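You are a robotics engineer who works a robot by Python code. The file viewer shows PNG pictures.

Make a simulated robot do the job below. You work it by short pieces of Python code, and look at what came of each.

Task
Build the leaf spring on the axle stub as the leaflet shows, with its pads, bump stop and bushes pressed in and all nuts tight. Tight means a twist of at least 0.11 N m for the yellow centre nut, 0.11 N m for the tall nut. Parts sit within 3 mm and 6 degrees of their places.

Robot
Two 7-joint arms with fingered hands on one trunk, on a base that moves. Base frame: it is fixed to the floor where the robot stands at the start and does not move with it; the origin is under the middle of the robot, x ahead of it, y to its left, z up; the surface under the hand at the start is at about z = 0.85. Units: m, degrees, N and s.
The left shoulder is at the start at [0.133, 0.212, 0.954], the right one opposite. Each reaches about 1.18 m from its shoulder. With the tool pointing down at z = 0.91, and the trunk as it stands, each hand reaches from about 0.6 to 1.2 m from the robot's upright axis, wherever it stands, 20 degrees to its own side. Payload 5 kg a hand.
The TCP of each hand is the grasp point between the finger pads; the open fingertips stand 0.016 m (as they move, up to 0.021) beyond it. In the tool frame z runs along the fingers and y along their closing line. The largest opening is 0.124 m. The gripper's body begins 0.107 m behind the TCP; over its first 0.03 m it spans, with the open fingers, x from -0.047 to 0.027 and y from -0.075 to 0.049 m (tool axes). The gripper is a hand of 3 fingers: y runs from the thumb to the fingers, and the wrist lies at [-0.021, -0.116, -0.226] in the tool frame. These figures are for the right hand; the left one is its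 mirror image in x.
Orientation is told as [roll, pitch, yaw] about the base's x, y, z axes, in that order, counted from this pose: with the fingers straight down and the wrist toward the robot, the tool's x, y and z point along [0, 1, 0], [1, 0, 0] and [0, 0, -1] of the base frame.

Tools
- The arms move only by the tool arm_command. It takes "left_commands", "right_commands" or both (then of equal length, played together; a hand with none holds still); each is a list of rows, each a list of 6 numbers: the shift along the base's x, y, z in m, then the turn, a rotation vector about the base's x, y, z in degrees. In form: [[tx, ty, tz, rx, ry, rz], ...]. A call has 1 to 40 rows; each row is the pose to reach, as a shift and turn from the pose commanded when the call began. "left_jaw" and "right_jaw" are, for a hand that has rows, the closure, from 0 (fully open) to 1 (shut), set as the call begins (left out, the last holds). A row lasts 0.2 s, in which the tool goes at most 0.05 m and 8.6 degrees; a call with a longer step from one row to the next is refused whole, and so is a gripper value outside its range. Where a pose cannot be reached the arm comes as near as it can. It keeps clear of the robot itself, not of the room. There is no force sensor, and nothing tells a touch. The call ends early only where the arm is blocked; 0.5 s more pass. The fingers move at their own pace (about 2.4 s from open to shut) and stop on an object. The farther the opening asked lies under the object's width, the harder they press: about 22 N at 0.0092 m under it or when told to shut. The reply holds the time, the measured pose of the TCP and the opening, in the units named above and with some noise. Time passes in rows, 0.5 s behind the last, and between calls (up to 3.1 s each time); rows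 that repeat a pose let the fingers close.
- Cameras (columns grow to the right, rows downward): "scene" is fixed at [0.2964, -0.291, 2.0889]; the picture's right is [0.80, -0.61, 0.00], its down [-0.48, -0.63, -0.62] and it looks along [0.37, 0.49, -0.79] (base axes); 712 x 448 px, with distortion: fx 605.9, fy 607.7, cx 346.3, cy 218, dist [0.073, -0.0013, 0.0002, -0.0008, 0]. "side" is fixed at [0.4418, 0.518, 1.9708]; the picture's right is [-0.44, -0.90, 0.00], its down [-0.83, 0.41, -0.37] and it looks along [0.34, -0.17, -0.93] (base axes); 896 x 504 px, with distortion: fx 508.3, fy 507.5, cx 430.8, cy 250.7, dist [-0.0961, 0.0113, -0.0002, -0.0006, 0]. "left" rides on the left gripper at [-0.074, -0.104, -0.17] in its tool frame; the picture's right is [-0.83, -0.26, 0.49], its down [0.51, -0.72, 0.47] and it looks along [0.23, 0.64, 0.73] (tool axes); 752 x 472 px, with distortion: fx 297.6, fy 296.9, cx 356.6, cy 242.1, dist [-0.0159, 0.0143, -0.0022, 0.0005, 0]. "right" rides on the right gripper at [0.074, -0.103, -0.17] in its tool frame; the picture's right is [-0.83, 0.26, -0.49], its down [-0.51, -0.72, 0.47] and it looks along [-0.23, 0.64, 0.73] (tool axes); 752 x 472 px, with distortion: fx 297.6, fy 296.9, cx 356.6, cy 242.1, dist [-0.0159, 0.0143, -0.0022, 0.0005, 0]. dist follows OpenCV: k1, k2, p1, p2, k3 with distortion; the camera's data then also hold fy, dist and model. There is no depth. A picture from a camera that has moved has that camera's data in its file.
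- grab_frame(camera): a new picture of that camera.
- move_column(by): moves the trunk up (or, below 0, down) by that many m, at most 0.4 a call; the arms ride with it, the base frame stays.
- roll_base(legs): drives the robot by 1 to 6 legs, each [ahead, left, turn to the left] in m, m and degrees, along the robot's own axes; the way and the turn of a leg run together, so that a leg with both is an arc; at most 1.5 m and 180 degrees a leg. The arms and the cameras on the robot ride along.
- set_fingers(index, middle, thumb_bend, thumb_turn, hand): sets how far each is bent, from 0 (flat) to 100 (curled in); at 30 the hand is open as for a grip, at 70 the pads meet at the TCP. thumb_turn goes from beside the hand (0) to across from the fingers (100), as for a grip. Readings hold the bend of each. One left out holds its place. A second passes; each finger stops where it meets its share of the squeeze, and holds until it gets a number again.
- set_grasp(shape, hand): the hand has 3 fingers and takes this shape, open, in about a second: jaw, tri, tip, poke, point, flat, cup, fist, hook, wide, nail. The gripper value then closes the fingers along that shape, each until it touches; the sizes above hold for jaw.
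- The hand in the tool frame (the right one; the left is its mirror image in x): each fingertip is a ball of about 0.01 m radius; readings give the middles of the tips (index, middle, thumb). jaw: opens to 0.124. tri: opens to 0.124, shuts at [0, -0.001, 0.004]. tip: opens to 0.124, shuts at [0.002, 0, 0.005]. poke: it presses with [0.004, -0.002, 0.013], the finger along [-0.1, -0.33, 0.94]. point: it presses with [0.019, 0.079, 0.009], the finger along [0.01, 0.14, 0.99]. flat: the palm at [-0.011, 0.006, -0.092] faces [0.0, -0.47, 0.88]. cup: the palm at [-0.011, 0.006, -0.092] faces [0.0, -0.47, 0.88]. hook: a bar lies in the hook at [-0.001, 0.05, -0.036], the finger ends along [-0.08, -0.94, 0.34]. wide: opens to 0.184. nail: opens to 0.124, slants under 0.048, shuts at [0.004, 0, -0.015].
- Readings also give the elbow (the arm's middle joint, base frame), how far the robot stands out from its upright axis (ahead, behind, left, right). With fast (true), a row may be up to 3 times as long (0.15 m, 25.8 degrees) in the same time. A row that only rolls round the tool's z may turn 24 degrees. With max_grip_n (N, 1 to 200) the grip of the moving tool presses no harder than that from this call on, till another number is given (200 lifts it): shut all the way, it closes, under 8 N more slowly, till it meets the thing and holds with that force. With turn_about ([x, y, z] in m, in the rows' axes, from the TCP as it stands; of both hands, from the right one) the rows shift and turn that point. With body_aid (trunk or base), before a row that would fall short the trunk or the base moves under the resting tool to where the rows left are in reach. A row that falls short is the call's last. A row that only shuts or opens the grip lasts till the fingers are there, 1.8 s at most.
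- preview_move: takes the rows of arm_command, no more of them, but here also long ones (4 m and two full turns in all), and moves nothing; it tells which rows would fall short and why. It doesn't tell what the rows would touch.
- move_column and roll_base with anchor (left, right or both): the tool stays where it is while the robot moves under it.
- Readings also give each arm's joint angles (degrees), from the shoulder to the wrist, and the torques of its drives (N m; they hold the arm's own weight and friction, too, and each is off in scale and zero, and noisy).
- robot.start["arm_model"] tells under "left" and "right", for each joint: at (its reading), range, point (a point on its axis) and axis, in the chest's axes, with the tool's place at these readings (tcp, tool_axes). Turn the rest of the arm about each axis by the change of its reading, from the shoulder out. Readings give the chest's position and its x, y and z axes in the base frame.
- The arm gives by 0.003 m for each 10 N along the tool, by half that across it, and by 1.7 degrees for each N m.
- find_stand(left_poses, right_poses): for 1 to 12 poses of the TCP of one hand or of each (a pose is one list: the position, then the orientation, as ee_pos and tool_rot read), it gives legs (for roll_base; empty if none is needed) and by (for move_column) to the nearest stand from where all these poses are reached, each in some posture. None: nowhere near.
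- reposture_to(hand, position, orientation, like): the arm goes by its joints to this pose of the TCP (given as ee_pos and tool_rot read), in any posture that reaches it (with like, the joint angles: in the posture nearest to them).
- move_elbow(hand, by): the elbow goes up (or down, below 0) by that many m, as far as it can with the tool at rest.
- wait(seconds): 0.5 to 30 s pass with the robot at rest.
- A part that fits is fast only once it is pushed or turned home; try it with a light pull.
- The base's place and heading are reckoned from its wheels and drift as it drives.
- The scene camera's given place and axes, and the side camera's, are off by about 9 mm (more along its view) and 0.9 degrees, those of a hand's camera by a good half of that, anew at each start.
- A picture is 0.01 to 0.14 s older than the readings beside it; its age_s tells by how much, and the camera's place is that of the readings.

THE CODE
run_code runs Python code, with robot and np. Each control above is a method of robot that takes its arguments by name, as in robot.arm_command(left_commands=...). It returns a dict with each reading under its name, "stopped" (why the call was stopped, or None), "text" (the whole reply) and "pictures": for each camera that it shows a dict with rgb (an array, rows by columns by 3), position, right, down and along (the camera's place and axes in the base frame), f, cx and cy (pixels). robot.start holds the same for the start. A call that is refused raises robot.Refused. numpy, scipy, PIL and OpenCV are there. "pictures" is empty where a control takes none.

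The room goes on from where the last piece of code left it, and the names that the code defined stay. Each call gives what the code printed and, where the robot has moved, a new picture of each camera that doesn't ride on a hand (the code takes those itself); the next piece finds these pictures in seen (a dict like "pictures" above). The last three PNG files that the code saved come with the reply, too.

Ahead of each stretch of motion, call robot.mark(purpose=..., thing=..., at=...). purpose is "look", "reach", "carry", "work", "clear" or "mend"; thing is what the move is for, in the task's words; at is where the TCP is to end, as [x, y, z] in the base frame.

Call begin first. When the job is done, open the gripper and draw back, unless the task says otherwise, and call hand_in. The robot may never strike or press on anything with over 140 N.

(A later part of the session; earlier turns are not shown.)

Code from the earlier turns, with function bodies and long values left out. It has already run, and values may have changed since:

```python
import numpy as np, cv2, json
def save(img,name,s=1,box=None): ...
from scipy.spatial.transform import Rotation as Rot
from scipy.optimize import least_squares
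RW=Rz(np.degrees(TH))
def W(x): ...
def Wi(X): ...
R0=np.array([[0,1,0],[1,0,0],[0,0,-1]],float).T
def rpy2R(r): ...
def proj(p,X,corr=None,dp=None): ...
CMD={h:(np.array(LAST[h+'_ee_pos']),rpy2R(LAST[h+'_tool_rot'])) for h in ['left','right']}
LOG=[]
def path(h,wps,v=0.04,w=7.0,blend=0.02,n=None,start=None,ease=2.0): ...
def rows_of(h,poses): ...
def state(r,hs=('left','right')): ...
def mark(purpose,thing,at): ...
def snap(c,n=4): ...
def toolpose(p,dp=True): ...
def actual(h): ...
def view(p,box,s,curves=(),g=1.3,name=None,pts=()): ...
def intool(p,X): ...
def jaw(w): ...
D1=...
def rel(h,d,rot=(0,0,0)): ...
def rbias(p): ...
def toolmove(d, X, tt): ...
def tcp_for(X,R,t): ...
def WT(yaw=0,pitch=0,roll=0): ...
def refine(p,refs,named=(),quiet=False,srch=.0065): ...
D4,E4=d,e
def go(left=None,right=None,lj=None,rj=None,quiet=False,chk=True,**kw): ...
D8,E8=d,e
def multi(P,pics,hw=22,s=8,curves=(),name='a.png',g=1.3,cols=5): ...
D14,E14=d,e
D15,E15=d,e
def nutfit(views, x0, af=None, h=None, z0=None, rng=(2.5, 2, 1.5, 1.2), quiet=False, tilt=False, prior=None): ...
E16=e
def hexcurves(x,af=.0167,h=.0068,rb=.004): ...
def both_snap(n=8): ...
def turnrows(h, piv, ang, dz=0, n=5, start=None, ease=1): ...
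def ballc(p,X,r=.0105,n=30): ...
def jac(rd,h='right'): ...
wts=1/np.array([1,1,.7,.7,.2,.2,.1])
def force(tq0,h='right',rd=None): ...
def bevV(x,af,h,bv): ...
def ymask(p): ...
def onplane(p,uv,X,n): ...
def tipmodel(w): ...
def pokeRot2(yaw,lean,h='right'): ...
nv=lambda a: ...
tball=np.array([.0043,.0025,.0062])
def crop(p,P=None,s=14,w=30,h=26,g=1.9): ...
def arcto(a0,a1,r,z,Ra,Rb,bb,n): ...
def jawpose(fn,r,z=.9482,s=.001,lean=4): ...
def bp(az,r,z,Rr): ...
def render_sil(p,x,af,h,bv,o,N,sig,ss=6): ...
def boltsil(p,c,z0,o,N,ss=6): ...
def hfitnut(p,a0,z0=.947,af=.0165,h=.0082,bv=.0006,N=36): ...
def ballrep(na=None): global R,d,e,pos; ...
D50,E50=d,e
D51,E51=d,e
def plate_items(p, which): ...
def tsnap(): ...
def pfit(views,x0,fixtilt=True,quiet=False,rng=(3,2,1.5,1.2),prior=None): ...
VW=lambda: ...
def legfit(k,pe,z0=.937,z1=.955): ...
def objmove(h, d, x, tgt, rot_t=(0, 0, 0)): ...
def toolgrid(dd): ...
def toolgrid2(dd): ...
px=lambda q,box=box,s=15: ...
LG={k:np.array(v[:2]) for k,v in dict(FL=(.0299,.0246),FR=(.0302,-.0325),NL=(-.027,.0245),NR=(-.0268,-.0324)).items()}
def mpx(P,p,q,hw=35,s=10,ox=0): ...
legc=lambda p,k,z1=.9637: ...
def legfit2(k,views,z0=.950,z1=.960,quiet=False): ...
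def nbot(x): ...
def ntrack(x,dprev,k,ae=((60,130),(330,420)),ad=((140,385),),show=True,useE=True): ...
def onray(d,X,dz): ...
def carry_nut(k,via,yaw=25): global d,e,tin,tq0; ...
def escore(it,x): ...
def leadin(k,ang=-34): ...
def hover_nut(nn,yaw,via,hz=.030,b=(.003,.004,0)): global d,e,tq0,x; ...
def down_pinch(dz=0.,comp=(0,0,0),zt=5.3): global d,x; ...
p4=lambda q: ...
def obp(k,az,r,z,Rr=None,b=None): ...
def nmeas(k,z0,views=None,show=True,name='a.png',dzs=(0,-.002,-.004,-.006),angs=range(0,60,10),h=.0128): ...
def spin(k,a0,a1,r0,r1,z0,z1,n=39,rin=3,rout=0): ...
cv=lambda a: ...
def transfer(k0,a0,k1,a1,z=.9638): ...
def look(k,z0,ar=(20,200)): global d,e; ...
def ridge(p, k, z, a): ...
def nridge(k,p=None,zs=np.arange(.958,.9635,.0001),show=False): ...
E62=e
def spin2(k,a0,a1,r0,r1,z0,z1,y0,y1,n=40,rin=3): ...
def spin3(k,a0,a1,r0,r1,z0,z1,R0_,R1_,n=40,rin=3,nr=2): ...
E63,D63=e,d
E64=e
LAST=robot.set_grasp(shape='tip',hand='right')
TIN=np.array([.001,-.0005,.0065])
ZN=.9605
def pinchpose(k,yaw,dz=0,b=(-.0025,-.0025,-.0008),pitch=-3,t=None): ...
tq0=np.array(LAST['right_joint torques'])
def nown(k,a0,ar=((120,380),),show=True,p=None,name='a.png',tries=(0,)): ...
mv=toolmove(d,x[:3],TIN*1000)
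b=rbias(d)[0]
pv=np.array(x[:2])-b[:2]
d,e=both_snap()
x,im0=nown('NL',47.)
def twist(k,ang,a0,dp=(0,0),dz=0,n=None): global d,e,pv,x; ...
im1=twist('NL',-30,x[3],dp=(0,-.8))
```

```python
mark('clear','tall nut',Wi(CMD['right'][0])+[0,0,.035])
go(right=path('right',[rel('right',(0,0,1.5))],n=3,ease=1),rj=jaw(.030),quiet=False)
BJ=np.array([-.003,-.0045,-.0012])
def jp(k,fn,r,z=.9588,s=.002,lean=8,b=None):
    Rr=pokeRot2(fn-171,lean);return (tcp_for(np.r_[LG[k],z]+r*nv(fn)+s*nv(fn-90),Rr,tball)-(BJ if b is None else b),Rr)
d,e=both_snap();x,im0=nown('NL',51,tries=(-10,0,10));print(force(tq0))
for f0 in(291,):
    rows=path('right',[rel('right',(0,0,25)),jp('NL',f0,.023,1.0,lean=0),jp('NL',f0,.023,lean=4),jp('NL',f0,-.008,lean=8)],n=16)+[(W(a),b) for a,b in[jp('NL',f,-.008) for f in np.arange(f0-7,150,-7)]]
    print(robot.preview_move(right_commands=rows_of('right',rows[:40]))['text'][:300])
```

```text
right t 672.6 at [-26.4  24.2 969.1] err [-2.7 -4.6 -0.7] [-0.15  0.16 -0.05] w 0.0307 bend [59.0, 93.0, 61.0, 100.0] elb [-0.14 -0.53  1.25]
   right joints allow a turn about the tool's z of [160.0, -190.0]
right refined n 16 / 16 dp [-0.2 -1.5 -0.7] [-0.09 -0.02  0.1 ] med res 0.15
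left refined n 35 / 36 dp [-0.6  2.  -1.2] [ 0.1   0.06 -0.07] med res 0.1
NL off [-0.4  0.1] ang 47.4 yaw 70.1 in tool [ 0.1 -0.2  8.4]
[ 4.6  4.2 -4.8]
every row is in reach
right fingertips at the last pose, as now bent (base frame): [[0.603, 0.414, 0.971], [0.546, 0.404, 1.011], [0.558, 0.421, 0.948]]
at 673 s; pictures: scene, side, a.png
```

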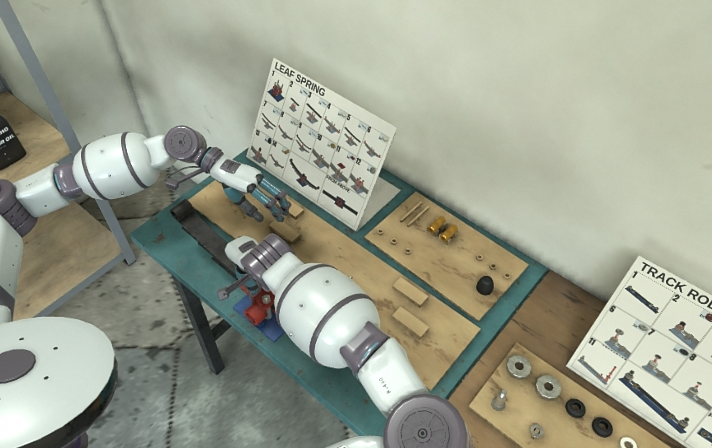

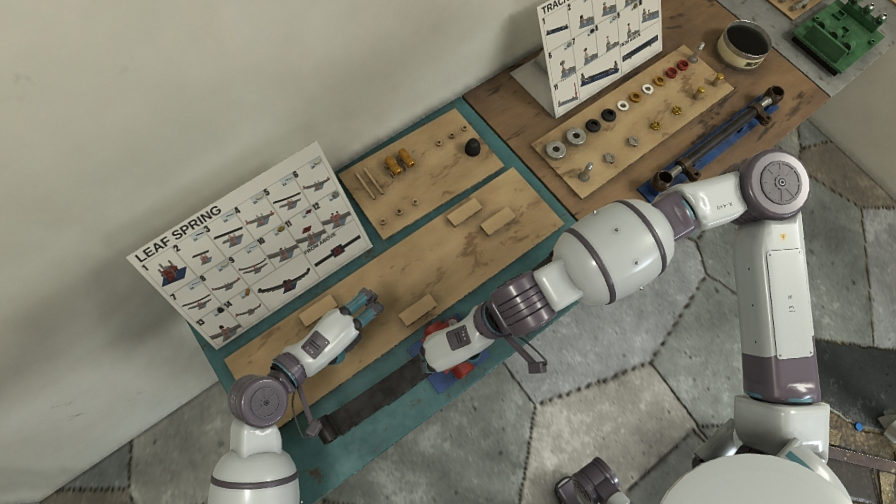

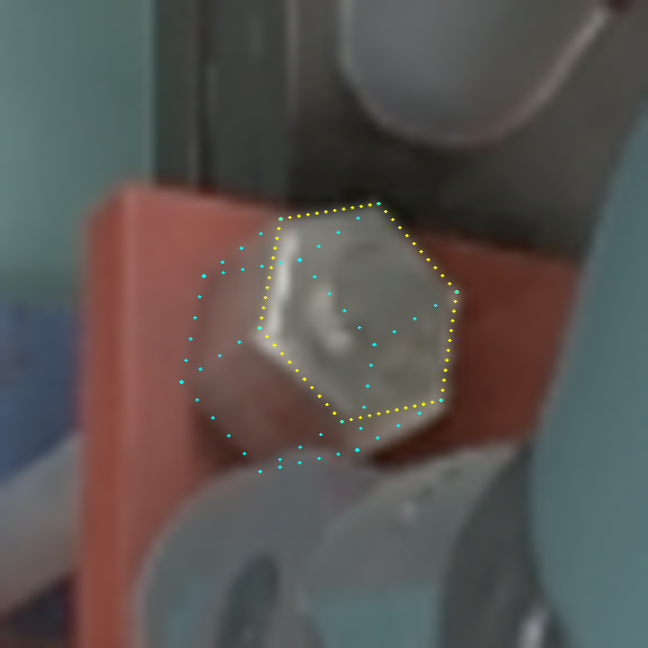

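```python
am=robot.start['arm_model']['right']
def greg(rd,h='right'):
    A=robot.start['arm_model'][h];q=np.radians(np.array(rd[h+'_joint angles'])-A['at']);R=np.eye(3);t=np.zeros(3);ax=[];pt=[];Rs=[]
    for i in range(7):
        a=R@np.array(A['axis'][i]);p=R@np.array(A['point'][i])+t;ax.append(a);pt.append(p)
        Q=Rot.from_rotvec(a*q[i]).as_matrix();R=Q@R;t=Q@(t-p)+p;Rs.append(R)
    up=np.array(rd['chest axes'])@np.array([0,0,1.])*9.81
    # torque_j = sum_{i>=j} a_j . (R_i s_i x up), s_i: lumped first moments
    Y=np.zeros((7,21))
    for j in range(7):
        for i in range(j,7): Y[j,3*i:3*i+3]=np.cross(up,ax[j])@Rs[i]
    return Y
rds=[r for c,r in LOG];Ys=np.array([greg(r) for r in rds]);Tq=np.array([r['right_joint torques'] for r in rds])
def gres(p): return ((Ys@p[:21])*(1+p[21:28])+p[28:35]-Tq)*wts
s=least_squares(lambda p:np.r_[gres(p).ravel(),p[21:28]/.05*.3,p[28:35]*wts*.3,p[:21]*.05],np.zeros(35),loss='cauchy',f_scale=.5);GP=s.x
print(np.round(np.median(np.abs(gres(GP)),0),2),np.round(GP[21:],2))
def force2(rd=None,h='right'):
    rd=rd or LAST;dt=(np.array(rd['right_joint torques'])-GP[28:35])/(1+GP[21:28])-greg(rd)@GP[:21]
    return np.round(np.linalg.lstsq(jac(rd)[:,:3]*wts[:,None],dt*wts,rcond=None)[0],1)
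for r in rds[-32:]: print(r['clock'],force2(r))
for k_ in(42,43,44,45,51,52): print(k_,force2(globals()['E%d'%k_]['rd']))
```

```text
[0.63 0.38 0.61 0.52 0.51 0.45 0.43] [-0.09 -0.1   0.01  0.02  0.    0.07 -0.   -8.35  2.35  1.96 -4.65 -0.06 -0.43 -0.49]
552.1 [-0.2 -0.4  0.5]
556.6 [-0.1  0.1  0.4]
558.1 [-0.2 -0.5 -2.7]
559.6 [-0.2 -1.  -3. ]
560.7 [-0.  -0.1 -0.2]
565.4 [ 0.4  0.4 -1. ]
566.3 [0.2 0.1 0.1]
567.5 [-0.5 -0.5  0.7]
569.4 [ 0.7 -0.4  0.7]
571.2 [ 0.5  0.2 -0.5]
573.3 [ 0.7  1.1 -0.6]
576.6 [ 0.7  0.4 -0.1]
584.9 [3.6 0.3 1.9]
593.4 [ 3.5  1.5 -0.3]
599.5 [1.9 0.1 0.7]
601.2 [0.  0.1 0.2]
609.7 [ 6.6 -5.5  0.5]
618.2 [ 7.7 -2.  -1.5]
622.3 [  0.7   4.5 -14. ]
624.1 [ 0.1 -0.  -0.2]
632.5 [-0.4  0.6 -0.2]
641.0 [-3.9  2.6  0.8]
642.5 [0.1 0.5 0.3]
651.0 [0.7 4.3 1.5]
659.5 [-23.6  33.   -2.8]
661.2 [ 0.1 -0.1  0.2]
662.8 [-0.3 -0.2  0.7]
666.6 [-0.5 -0.4  0. ]
667.4 [ 0.   0.7 -1.1]
669.5 [5.5 2.1 1.9]
670.7 [ 6.9 -1.6  3.2]
672.6 [-0.4 -0.6  0.5]
42 [ 2.  15.8 -0.9]
43 [11.  26.  -9.1]
44 [ 23.9   8.5 -15.7]
45 [ 27.   -7.8 -16.4]
51 [  4.8  48.3 -22. ]
52 [  4.   38.4 -15.7]
at 673 s; pictures: none, as the robot has not moved
```

```python
mark('reach','tall nut',jp('NL',290,.0228)[0])
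go(right=path('right',[rel('right',(0,0,24)),jp('NL',290,.023,1.0,lean=0)],v=.02,w=7.5,blend=.015),quiet=False)
LAST=robot.set_grasp(shape='poke',hand='right');state(LAST,['right'])
d,e=both_snap();im=nridge('NL');print(rbias(d)[0],LAST['right_joint angles'])
x,im1=nown('NL',53,tries=(-8,0,8));save(im,'b.png')
```

```text
right t 675.3 at [ -13.     0.4 1006. ] err [-1.3 -4.2  0.2] [ 0.08 -0.04 -0.19] w 0.0304 bend [59.0, 93.0, 61.0, 100.0] elb [-0.11 -0.52  1.1 ]
   right joints allow a turn about the tool's z of [250.0, -120.0]
right t 676.9 at [ -12.8    0.3 1005.8] err [-1.1 -4.2  0. ] [-0.05  0.   -0.26] w 0.0001 bend [70.0, 90.0, 100.0, 94.0] elb [-0.11 -0.52  1.1 ]
refine: no landmarks
left refined n 32 / 33 dp [-0.5  2.  -1.1] [ 0.09  0.07 -0.08] med res 0.1
NL ridge z 960.8 ang 52.5 score 2
[-0.0013 -0.0032  0.0006] [124.1, 35.2, -80.1, 99.5, 139.8, -69.8, -56.5]
NL off [-0.7  1.6] ang 63.5 yaw 116.9 in tool [-3.4 11.3 52.6]
at 677 s; pictures: scene, side, a.png, b.png
```

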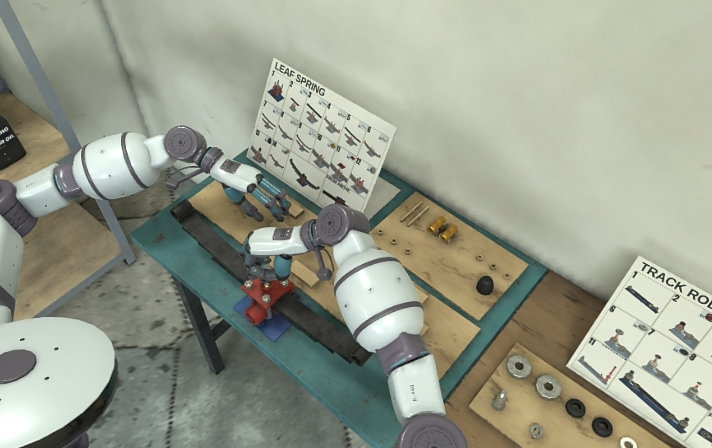

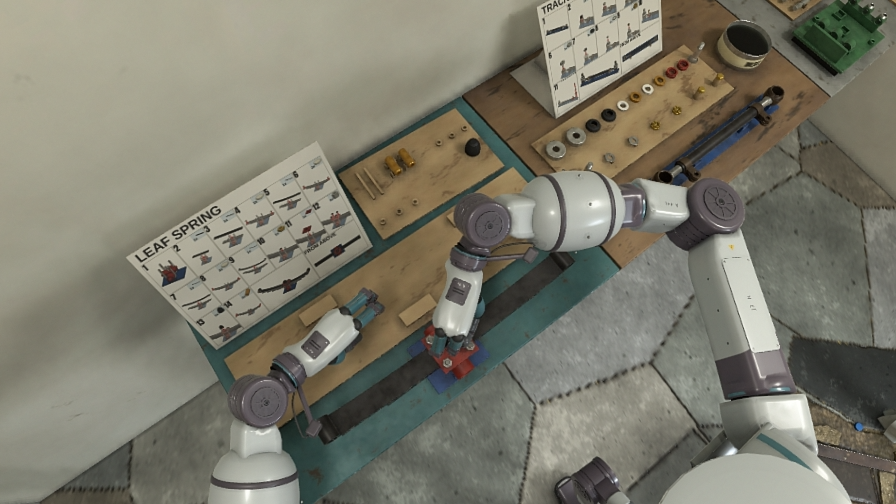

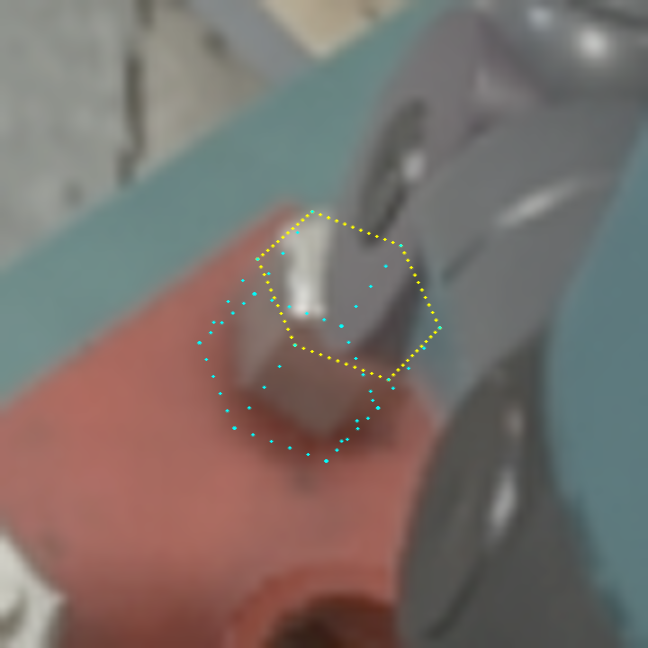

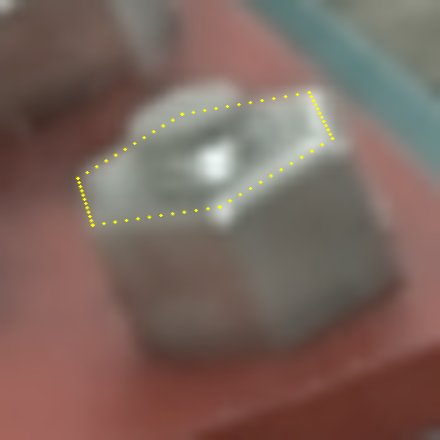

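```python
BJ=np.array([-.002,-.0052,-.0008])
go(right=path('right',[jp('NL',291,.0232,.9655,lean=3)],n=6,ease=2),rj=1.,quiet=False);print(force2())
def rpose(): return np.array(LAST['right_ee_pos']),rpy2R(LAST['right_tool_rot'])
def jrep(k,fn,na=None,name='a.png',z=None):
    global d,e
    e=snap('left',8); refine(e,[E16,E15,E14,E8,E4],named=[],quiet=True);d=snap('right',8)
    pos,R=actual('right');ft=np.array(LAST['right_fingertips'][0])+[-.0002,.0008,.002];B=pos+R@ft;Br=Wi(B)-np.r_[LG[k],0];F=force2()
    print('ball n,s,z',np.round([Br@nv(fn)*1000,Br@nv(fn-90)*1000,Br[2]*1000],1),'tip',np.round(ft*1000),'F n,s,z',np.round([-F@nv(fn),F@nv(fn-90),F[2]],1),'j',LAST['right_joint angles'][4:])
    cs=lambda p:[ballc(p,B,.0088)]+([hexcurves(np.r_[LG[k],.9607,fn if na is None else na,0,0],.0158,.013,.0045)[0]])
    return multi(np.r_[LG[k],.958]+.005*nv(fn),[e,d],hw=36,s=9,g=1.7,curves=cs,name=name)
jrep('NL',291);
```

```text
right t 678.6 at [-13.9  -0.2 969.2] err [-1.8 -5.3 -1.4] [-0.22 -0.1  -0.02] w 0.0001 bend [71.0, 93.0, 100.0, 100.0] elb [-0.11 -0.52  1.08]
   right joints allow a turn about the tool's z of [250.0, -120.0]
[-0.3 -0.1  0.1]
ball n,s,z [ 23.4   1.  965.4] tip [4. 2. 6.] F n,s,z [0.  0.3 0.1] j [140.0, -69.2, -60.6]
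at 679 s; pictures: scene, side, a.png
```

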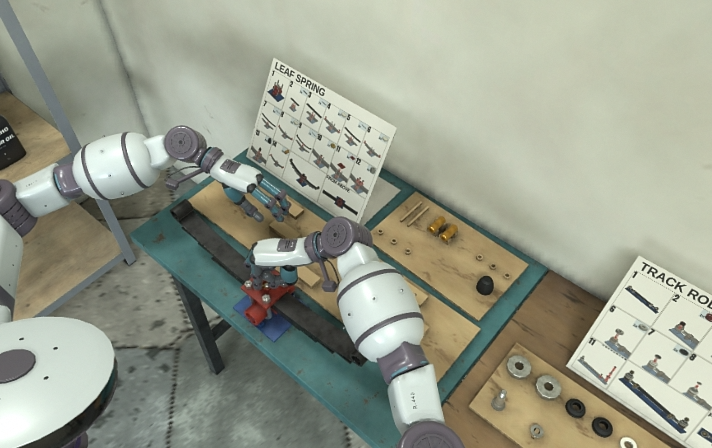

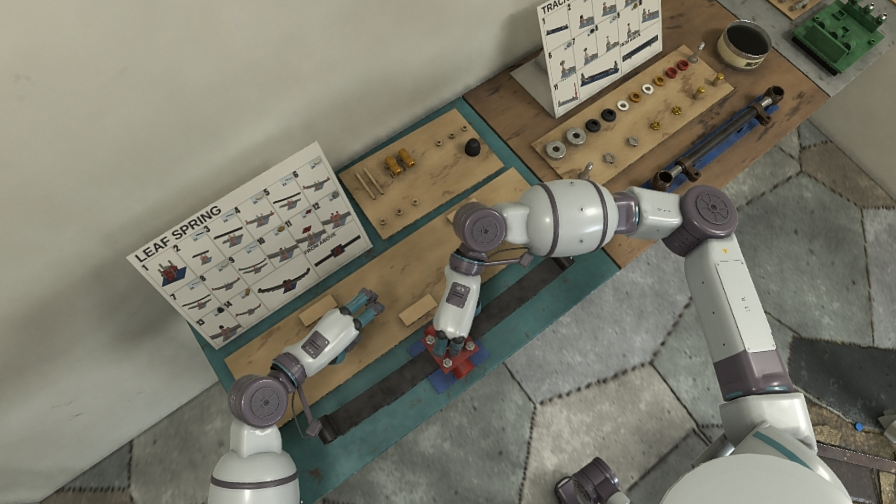

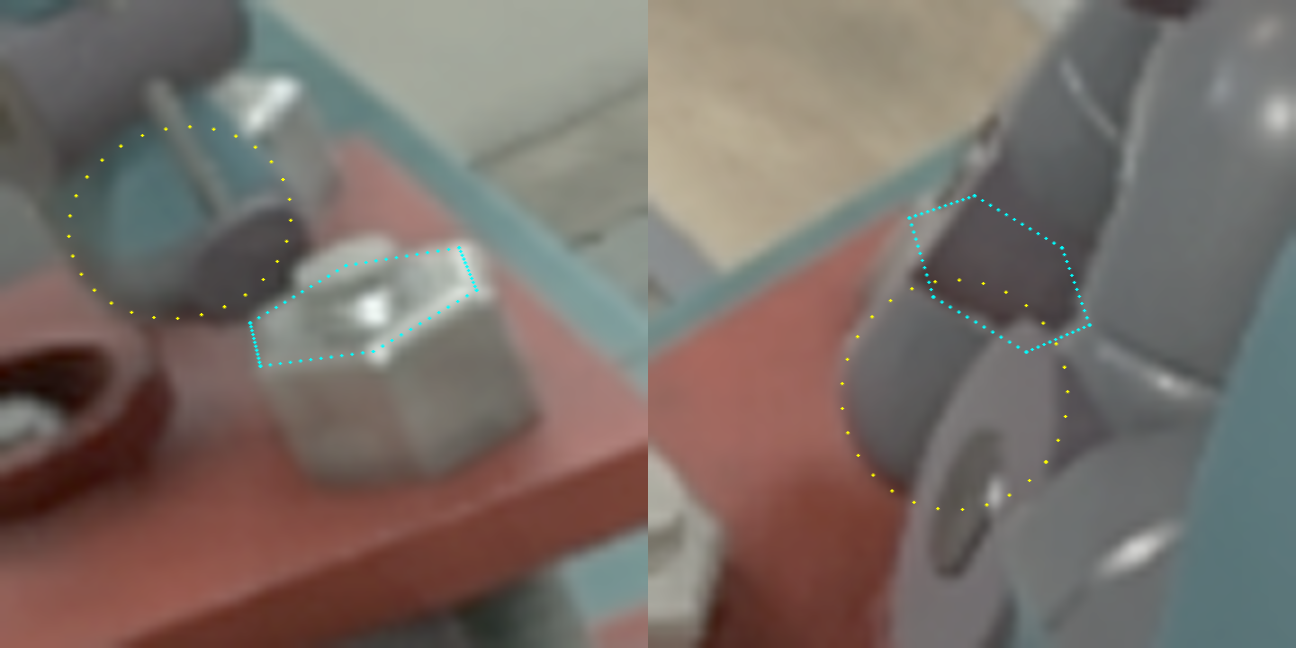

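```python
mark('work','tall nut',jp('NL',200,.01)[0])
go(right=path('right',[jp('NL',291,.0215,.9592,lean=3),jp('NL',291,.015,.9585,lean=4),jp('NL',291,-.008,.9582,lean=8)],n=9,ease=1,blend=.002),quiet=False)
i0=jrep('NL',291,name=None);save(np.hstack([i0,np.pad(nridge('NL'),((0,208),(0,0),(0,0)))]),'a.png')
```

```text
right t 680.8 at [-21.2  19.6 964.1] err [  1.8 -14.3   1.2] [-0.48 -0.03  0.06] w 0.0001 bend [74.0, 93.0, 100.0, 100.0] elb [-0.11 -0.51  1.06]
   right joints allow a turn about the tool's z of [250.0, -130.0]
ball n,s,z [ 16.5   1.1 960.1] tip [  7. -11.   1.] F n,s,z [28.1 -1.8 -3.4] j [142.0, -67.0, -62.0]
NL ridge z 961.1 ang 52.5 score 2
at 681 s; pictures: scene, side, a.png
```

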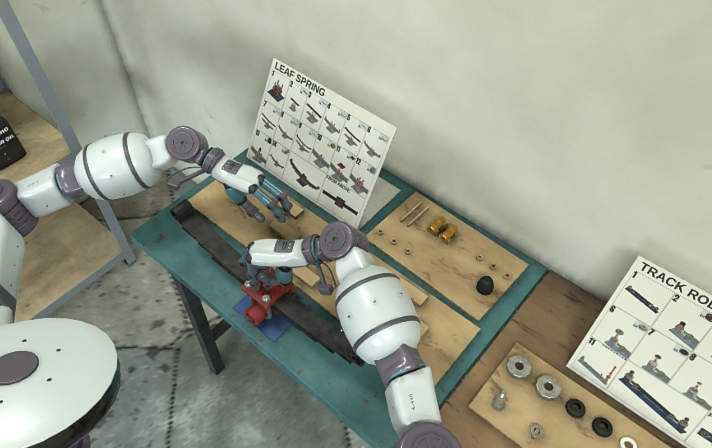

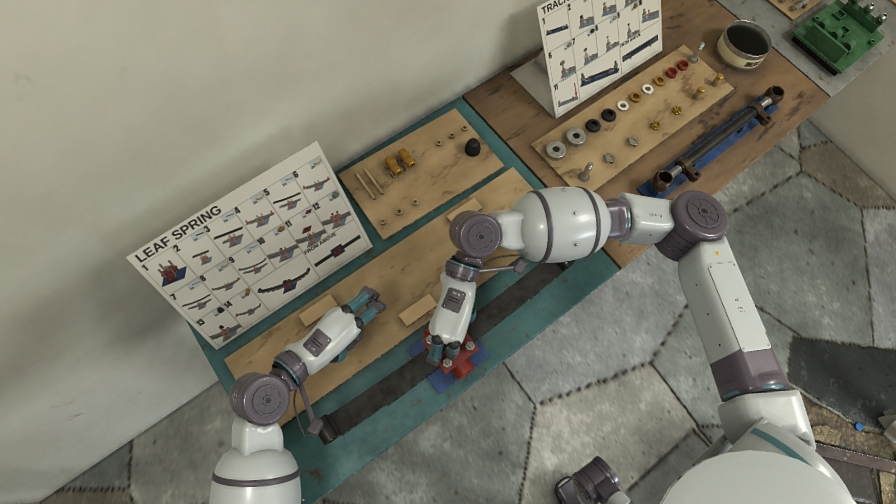

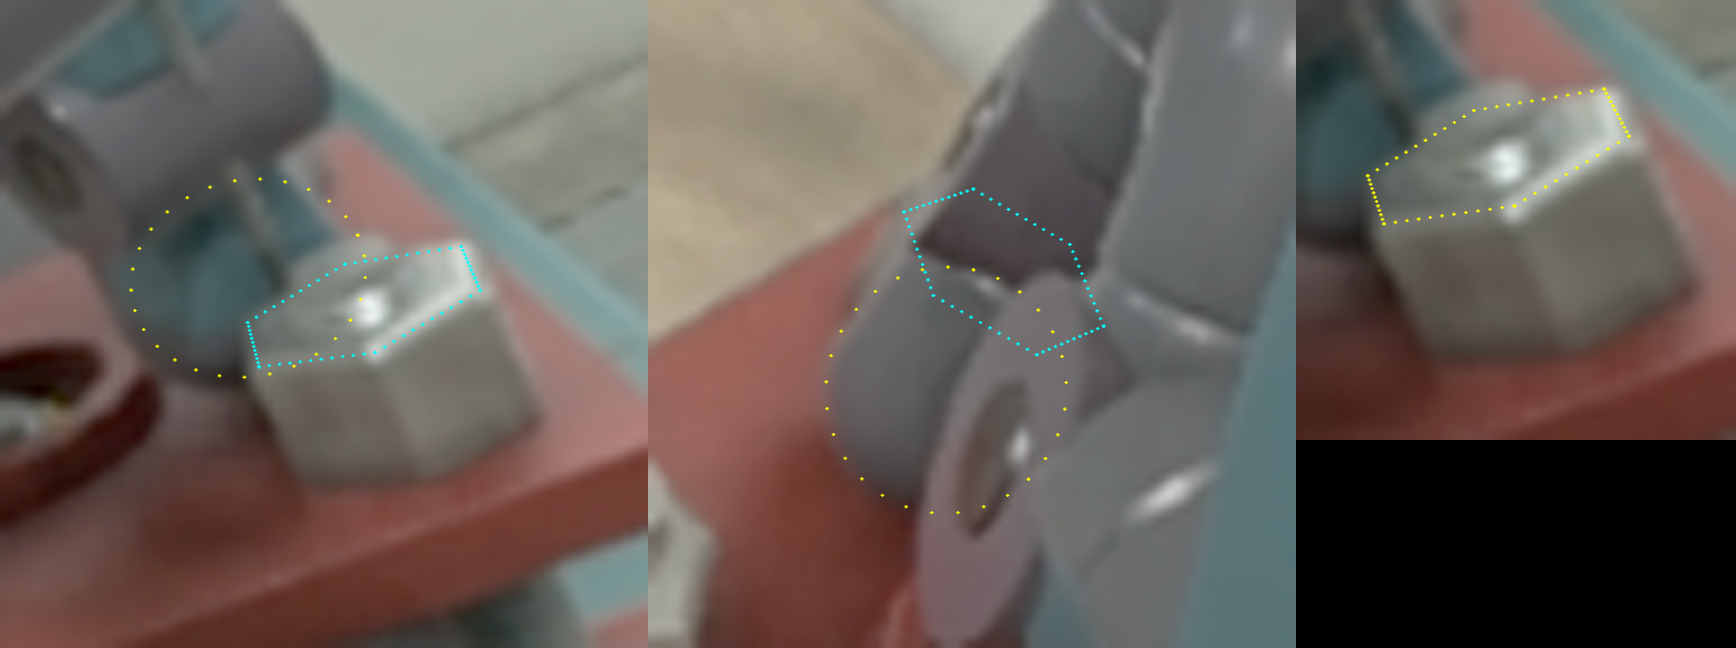

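```python
def bj(fn): 
    t=np.clip((fn-191)/100,0,1);return np.array([-.003,-.0028,-.0012])*(1-t)+np.array([-.002,-.0052,-.0008])*t
def nang(k,p=None):
    p=p or e;A=np.arange(0,60,1.);S=np.array([[ridge(p,k,z,a) for a in A] for z in np.arange(.9599,.9613,.0002)]);i,j=np.unravel_index(S.argmax(),S.shape);return A[j],round(959.9+.2*i,1),round(S.max(),1)
def swing(k,f0,f1,r=-.008,z=.9582,s=.003,lean=8):
    n=int(np.ceil((f0-f1)/8.3));go(right=[(W(a),b) for a,b in[jp(k,f,r,z,s,lean,bj(f)) for f in np.linspace(f0,f1,n+1)[1:]]],quiet=True)
    if LAST['stopped']: print('STOPPED')
    im=jrep(k,f1,name=None);a,z_,sc=nang(k);lag=(a-f1+20)%60-20;print('fn',f1,'nut',a,z_,sc,'lag',lag,'t',LAST['clock'])
    return im,lag
fn=291;ims=[]
for i in range(5):
    im,lag=swing('NL',fn,fn-24.5);fn-=24.5;ims.append(im[:,:648])
    if abs(lag)>10 or np.linalg.norm(force2())>42: break
save(np.hstack(ims[-3:]),'a.png')
```

```text
ball n,s,z [ 14.7  -1.8 959.1] tip [ 6. -9.  2.] F n,s,z [36.   9.7  0.1] j [131.5, -41.2, -43.3]
fn 266.5 nut 57.0 961.3 2.2 lag 30.5 t 681.9
at 682 s; pictures: scene, side, a.png
```

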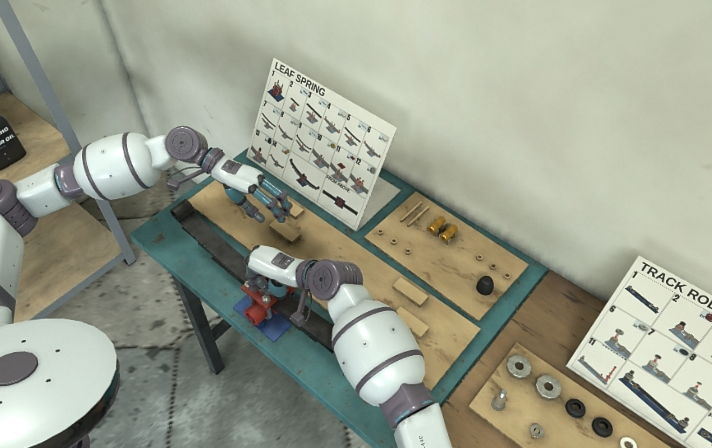

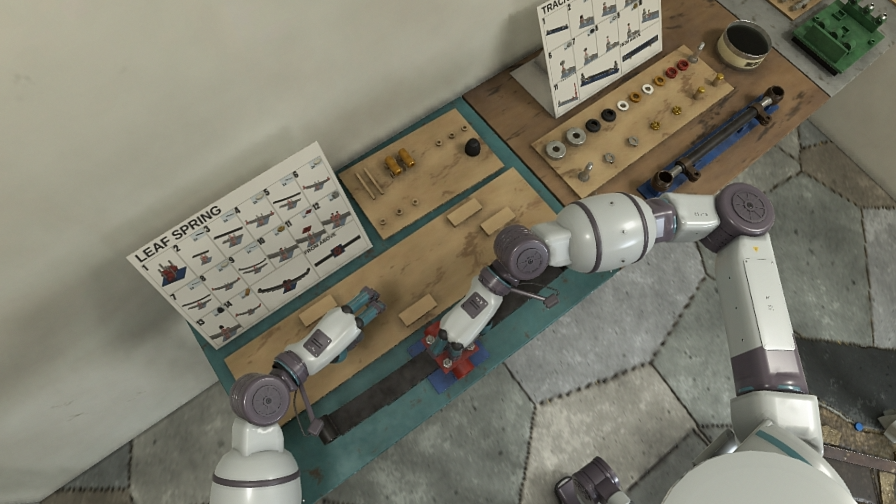

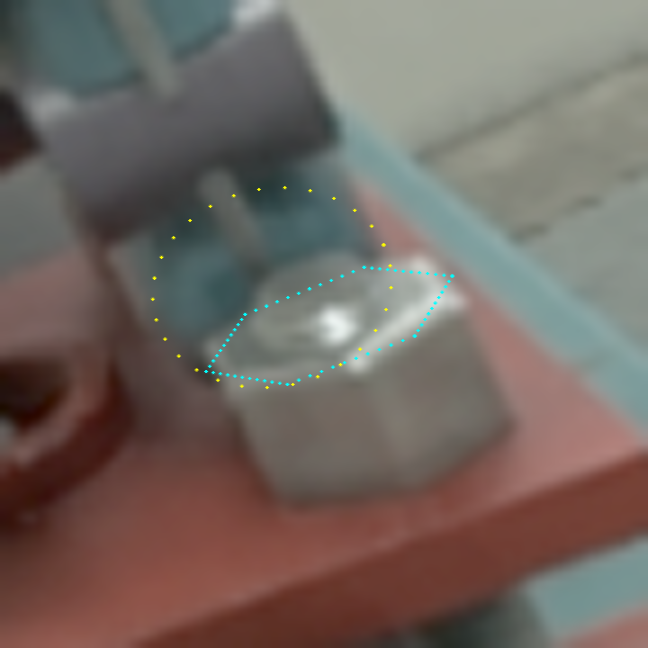

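```python
refine(d,[D15,D14,D8,D1,D63,D50,D51]);E65,D65=e,d
pos,R=toolpose(d);ft=np.array(LAST['right_fingertips'][0])+[-.0002,.0008,.002];B=pos+R@ft;Br=Wi(B)-np.r_[LG['NL'],0];print(np.round([Br@nv(fn)*1000,Br@nv(fn-90)*1000,Br[2]*1000],1))
cs=[ballc(d,B,.0088)]+[np.vstack([hexcurves(np.r_[LG[k],ZN,a,0,0],.0164,.0132,.0045)[i] for i in(0,1)]) for k,a in(('NL',53),('NR',25))]+[W(np.array([[1.3+a,-4+b_,947.3] for a,b_ in[(t,s*42) for t in np.arange(-42,43,3) for s in(1,-1)]+[(s*42,t) for t in np.arange(-42,43,3) for s in(1,-1)]])/1000)]
c=proj(d,B);view(d,(c[0]-110,c[1]-80,c[0]+60,c[1]+90),6,cs,g=1.6,name='a.png')
c=proj(e,B);view(e,(c[0]-45,c[1]-55,c[0]+45,c[1]+35),11,[],g=1.8,name='b.png');
```

```text
right refined n 24 / 25 dp [ 0.1 -3.1 -1.5] [ 0.01 -0.02 -0.07] med res 0.42
[ 17.8  -2.4 957.6]
at 682 s; pictures: a.png, b.png
```

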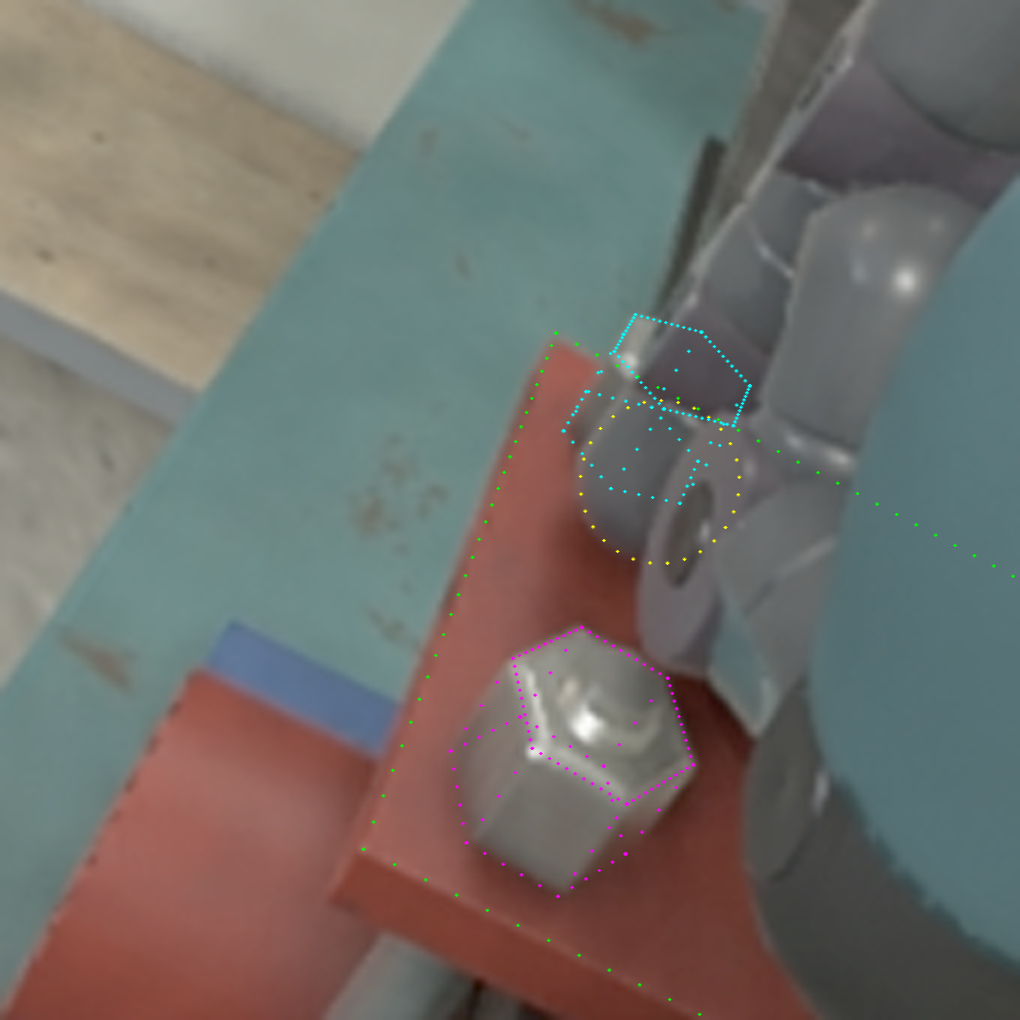

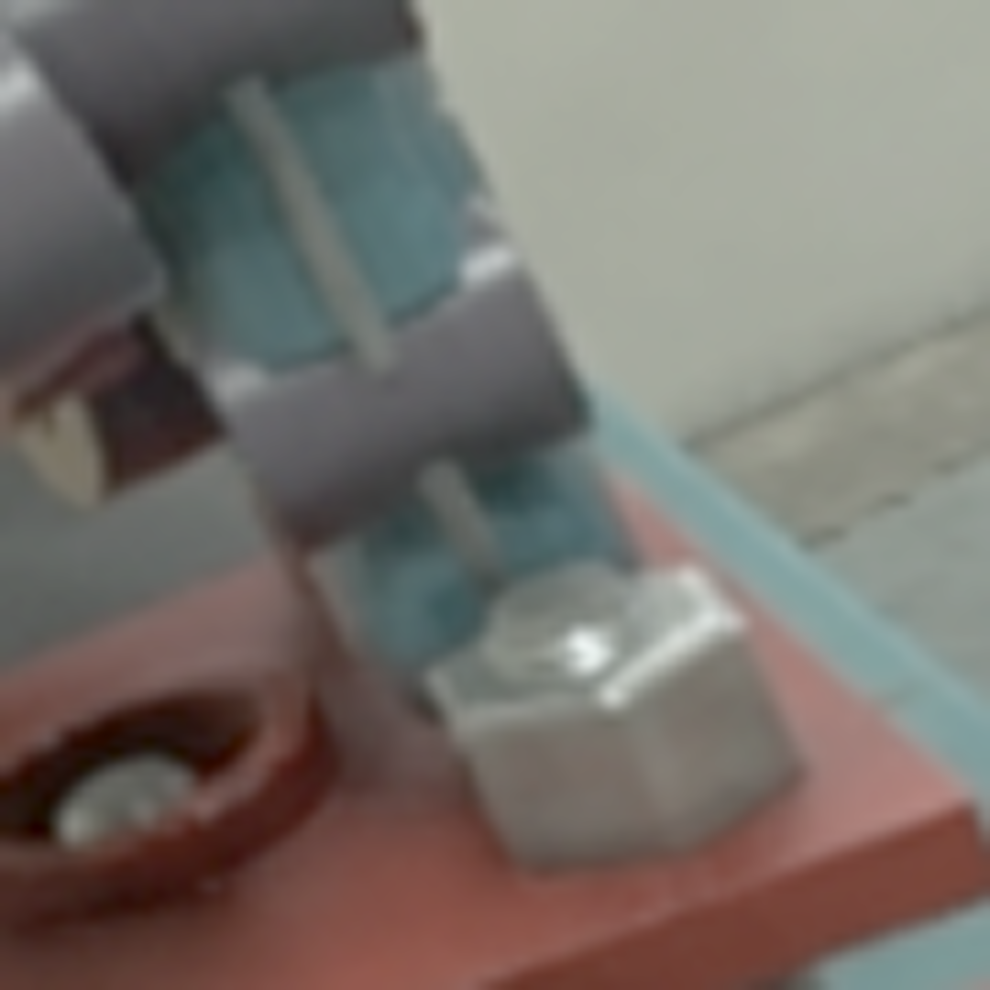

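```python
RREF=[D15,D14,D8,D1,D63,D50,D51]
def nang2(k,p=None):
    # ridge fit with a free sideways offset of the picture
    p=p or e;best=(-9,);c0=LG[k].copy()
    for du in np.arange(-.0012,.0006,.0003):
        LG[k]=c0+[du,0];a,z,s_=nang(k,p);S=ridge(p,k,z/1000,a)
        if S>best[0]: best=(S,a,z,round(du*1000,1))
    LG[k]=c0;return best[1:]+(round(best[0],1),)
def trep(k,fn,name='a.png',na=None):
    global d,e
    e=snap('left',8); refine(e,[E16,E15,E14,E8,E4],named=[],quiet=True);d=snap('right',8);refine(d,RREF,quiet=True)
    pos,R=toolpose(d);ft=np.array(LAST['right_fingertips'][0])+[-.0002,.0008,.002];B=pos+R@ft;Br=Wi(B)-np.r_[LG[k],0];F=force2()
    m=nang2(k);a=m[0] if na is None else na;azb=np.degrees(np.arctan2(Br[1],Br[0]))%360
    cs_=a+30+60*np.round((azb-a-30-8)/60);rc=.00947*nv(cs_);tau=-(rc[0]*F[1]-rc[1]*F[0])
    print(f'fn {fn:.0f} nl',d.get('nl'),'ball az %.1f R %.1f z %.1f'%(azb,np.hypot(*Br[:2])*1000,Br[2]*1000),'n,s',np.round([Br@nv(fn)*1000,Br@nv(fn-90)*1000],1),'tip',np.round(ft*1000),'F n,s,z',np.round([-F@nv(fn),F@nv(fn-90),F[2]],1),'nut',m,'corner',cs_,'tau %.3f'%tau)
    cv=lambda p:[ballc(p,B,.0088),hexcurves(np.r_[LG[k]+[m[2]/1000*(p is e),0],m[1]/1000,a,0,0],.0158,.013,.0045)[0]]
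    return multi(np.r_[LG[k],.958]+.005*nv(fn),[e,d],hw=34,s=8,g=1.7,curves=cv,name=name),a,tau
print(nang2('NL',E65),nang2('NL',E64),nang2('NL',E63),nang2('NL',E62));print('NR',nang2('NR',E63),nang2('NR',E64))
def jgo(k,fn,r,z,s,lean,n=3): go(right=path('right',[jp(k,fn,r,z,s,lean,bj(fn))],n=n,ease=1),quiet=True)
jgo('NL',fn,-.007,.9585,.010,8)
trep('NL',fn);
```

```text
(np.float64(59.0), np.float64(961.1), np.float64(0.3), np.float64(2.3)) (np.float64(52.0), np.float64(960.7), np.float64(0.3), np.float64(2.5)) (np.float64(49.0), np.float64(960.7), np.float64(0.3), np.float64(2.3)) (np.float64(50.0), np.float64(960.7), np.float64(0.3), np.float64(2.6))
NR (np.float64(47.0), np.float64(960.7), np.float64(0.3), np.float64(2.3)) (np.float64(26.0), np.float64(960.7), np.float64(-0.9), np.float64(2.8))
fn 266 nl 7 ball az 257.4 R 19.8 z 958.4 n,s [19.6  3.1] tip [ 6. -9.  2.] F n,s,z [35.4 11.2 -2.1] nut (np.float64(58.0), np.float64(960.9), np.float64(-0.0), np.float64(2.6)) corner 268.0 tau 0.097
at 683 s; pictures: scene, side, a.png
```

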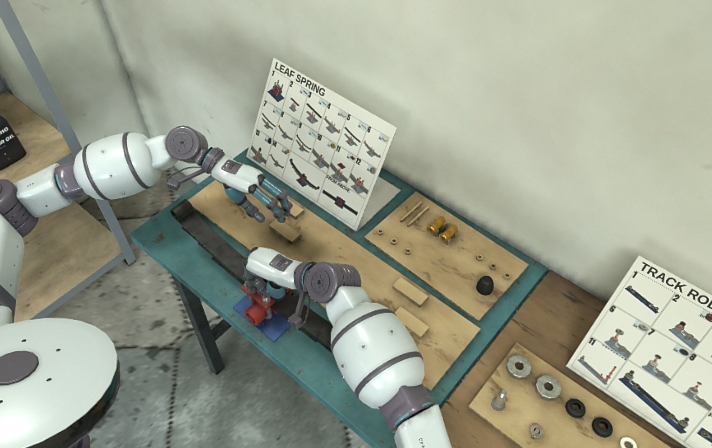

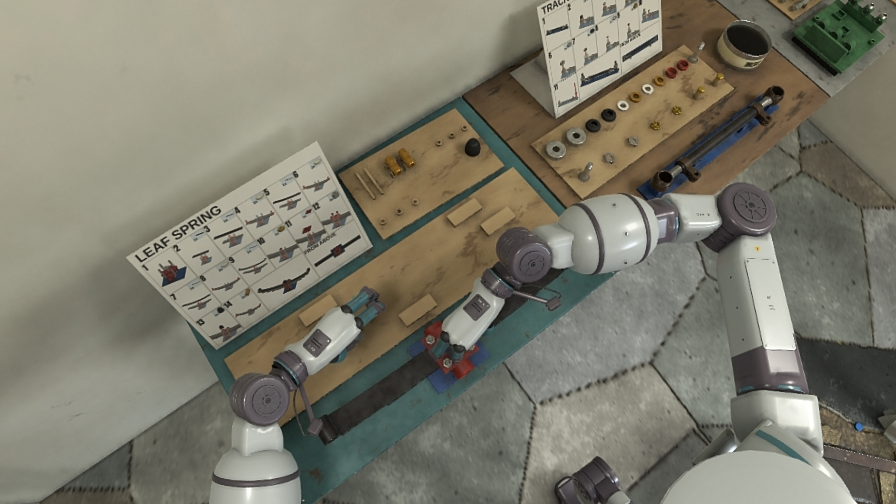

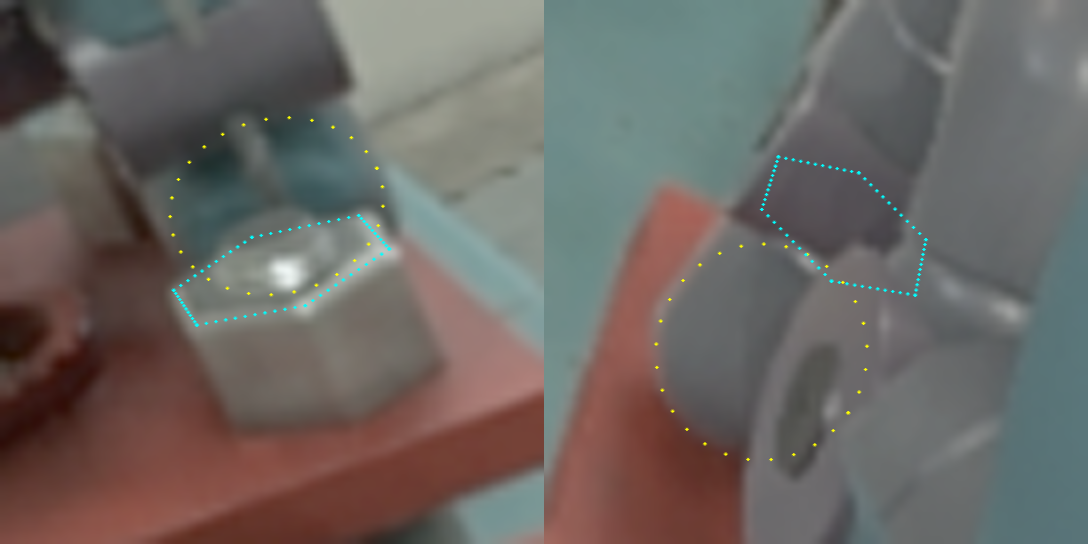

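```python
def sw(k,f1,r=-.006,z=.9585,s=.009,lean=8):
    global fn
    n=int(np.ceil((fn-f1)/8.3));go(right=[(W(a),b) for a,b in[jp(k,f,r,z,s,lean,bj(f)) for f in np.linspace(fn,f1,n+1)[1:]]],quiet=True);fn=f1
    return trep(k,fn,name=None)
i1,a,tau=sw('NL',238)
i2,a,tau=sw('NL',222)
save(np.vstack([i1,i2]),'a.png')
```

```text
fn 238 nl 33 ball az 217.6 R 20.3 z 956.9 n,s [19.   7.1] tip [ 6. -9.  2.] F n,s,z [37.9  4.8  2.8] nut (np.float64(25.0), np.float64(960.7), np.float64(-0.3), np.float64(3.9)) corner 235.0 tau 0.064
fn 222 nl 17 ball az 201.4 R 20.1 z 958.3 n,s [18.8  7.1] tip [ 6. -7.  2.] F n,s,z [37.8  7.9  2.1] nut (np.float64(11.0), np.float64(960.7), np.float64(-0.3), np.float64(2.9)) corner 221.0 tau 0.081
at 685 s; pictures: scene, side, a.png
```

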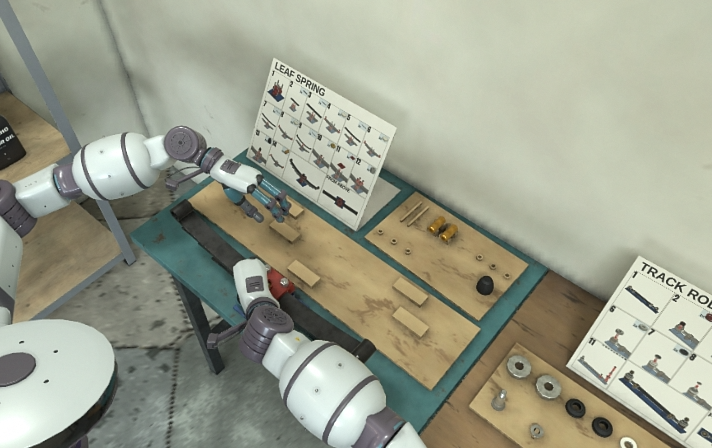

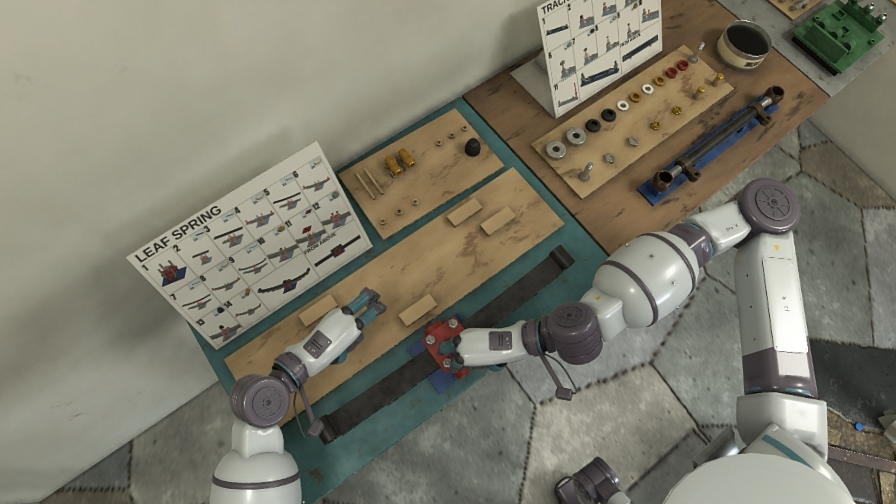

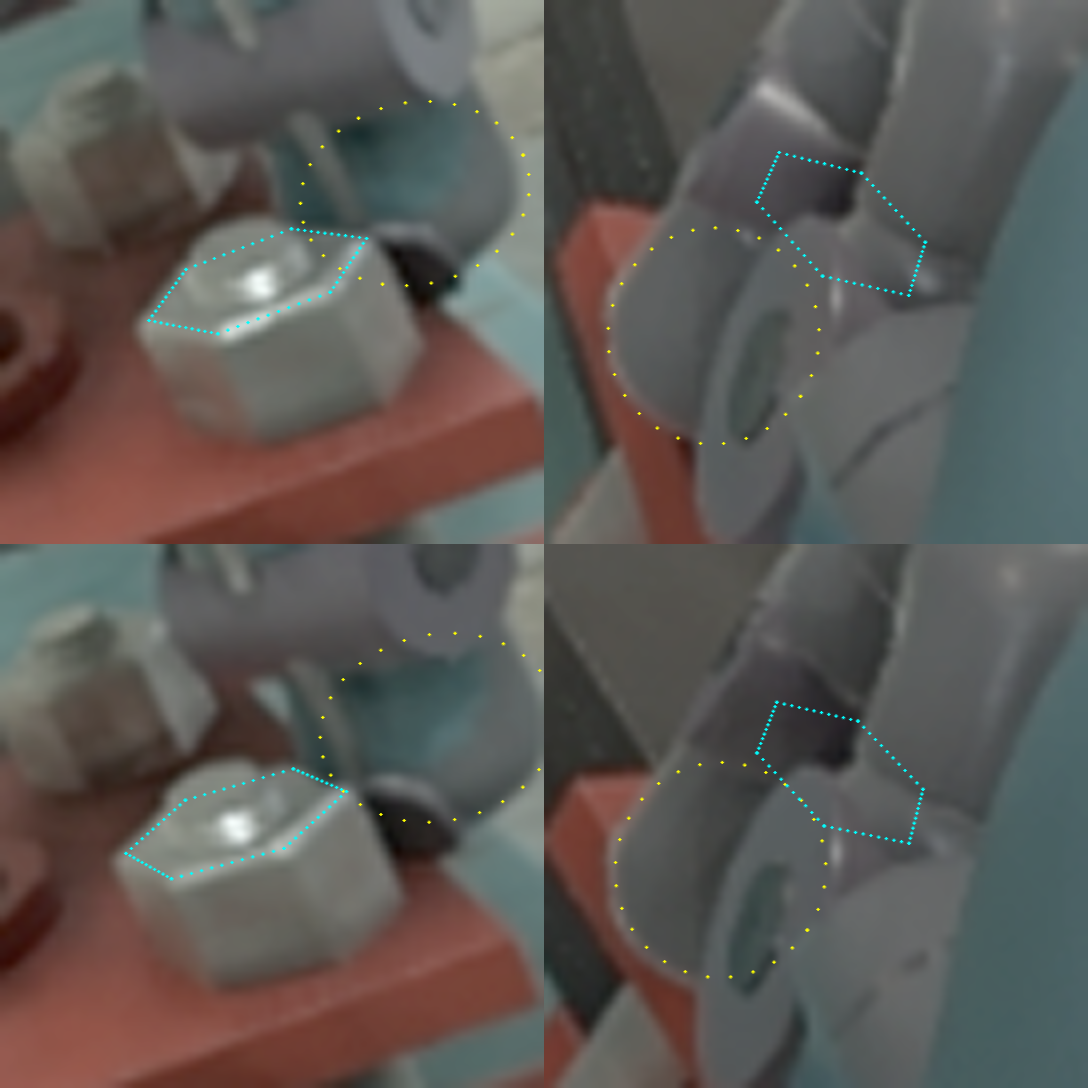

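```python
def seat(k,f_new,r=-.005,z=.9585,s=.0015,f_old=None):
    global fn
    f_old=fn if f_old is None else f_old
    rows=path('right',[jp(k,f_old,.0225,z+.0005,.004,4,bj(f_old))],n=4,ease=1)
    n=int(np.ceil(abs(f_new-f_old)/8.))
    rows+=[(W(a),b) for a,b in[jp(k,f,.0232,z+.0005,s,4,bj(f)) for f in np.linspace(f_old,f_new,n+1)[1:]]]
    rows+=path('right',[jp(k,f_new,.015,z,s,4,bj(f_new)),jp(k,f_new,r,z,s,8,bj(f_new))],n=6,ease=1,blend=0,start=rows[-1])
    go(right=rows,quiet=True);fn=f_new
    return trep(k,fn,name=None)
def sw(k,f1,r=-.005,z=.9585,s=.0065,lean=8):
    global fn
    n=int(np.ceil((fn-f1)/8.3));go(right=[(W(a),b) for a,b in[jp(k,f,r,z,s,lean,bj(f)) for f in np.linspace(fn,f1,n+1)[1:]]],quiet=True);fn=f1
    im,a,tau=trep(k,fn,name=None);print('   lag',(a-fn+25)%60-25);return im,a,tau
i0,a,tau=seat('NL',248)
i1,a,tau=sw('NL',232)
save(np.vstack([i0,i1]),'a.png')
```

```text
fn 248 nl 15 ball az 226.4 R 21.4 z 961.6 n,s [19.9  7.9] tip [ 7. -9.  2.] F n,s,z [ 30.8 -11.3 -10.2] nut (np.float64(11.0), np.float64(960.7), np.float64(-0.3), np.float64(3.3)) corner 221.0 tau 0.037
fn 232 nl 22 ball az 211.9 R 19.1 z 959.2 n,s [17.9  6.5] tip [ 6. -7.  4.] F n,s,z [32.8  2.5 -4.7] nut (np.float64(11.0), np.float64(960.5), np.float64(-0.3), np.float64(3.2)) corner 221.0 tau 0.083
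   lag 19.0
at 690 s; pictures: scene, side, a.png
```

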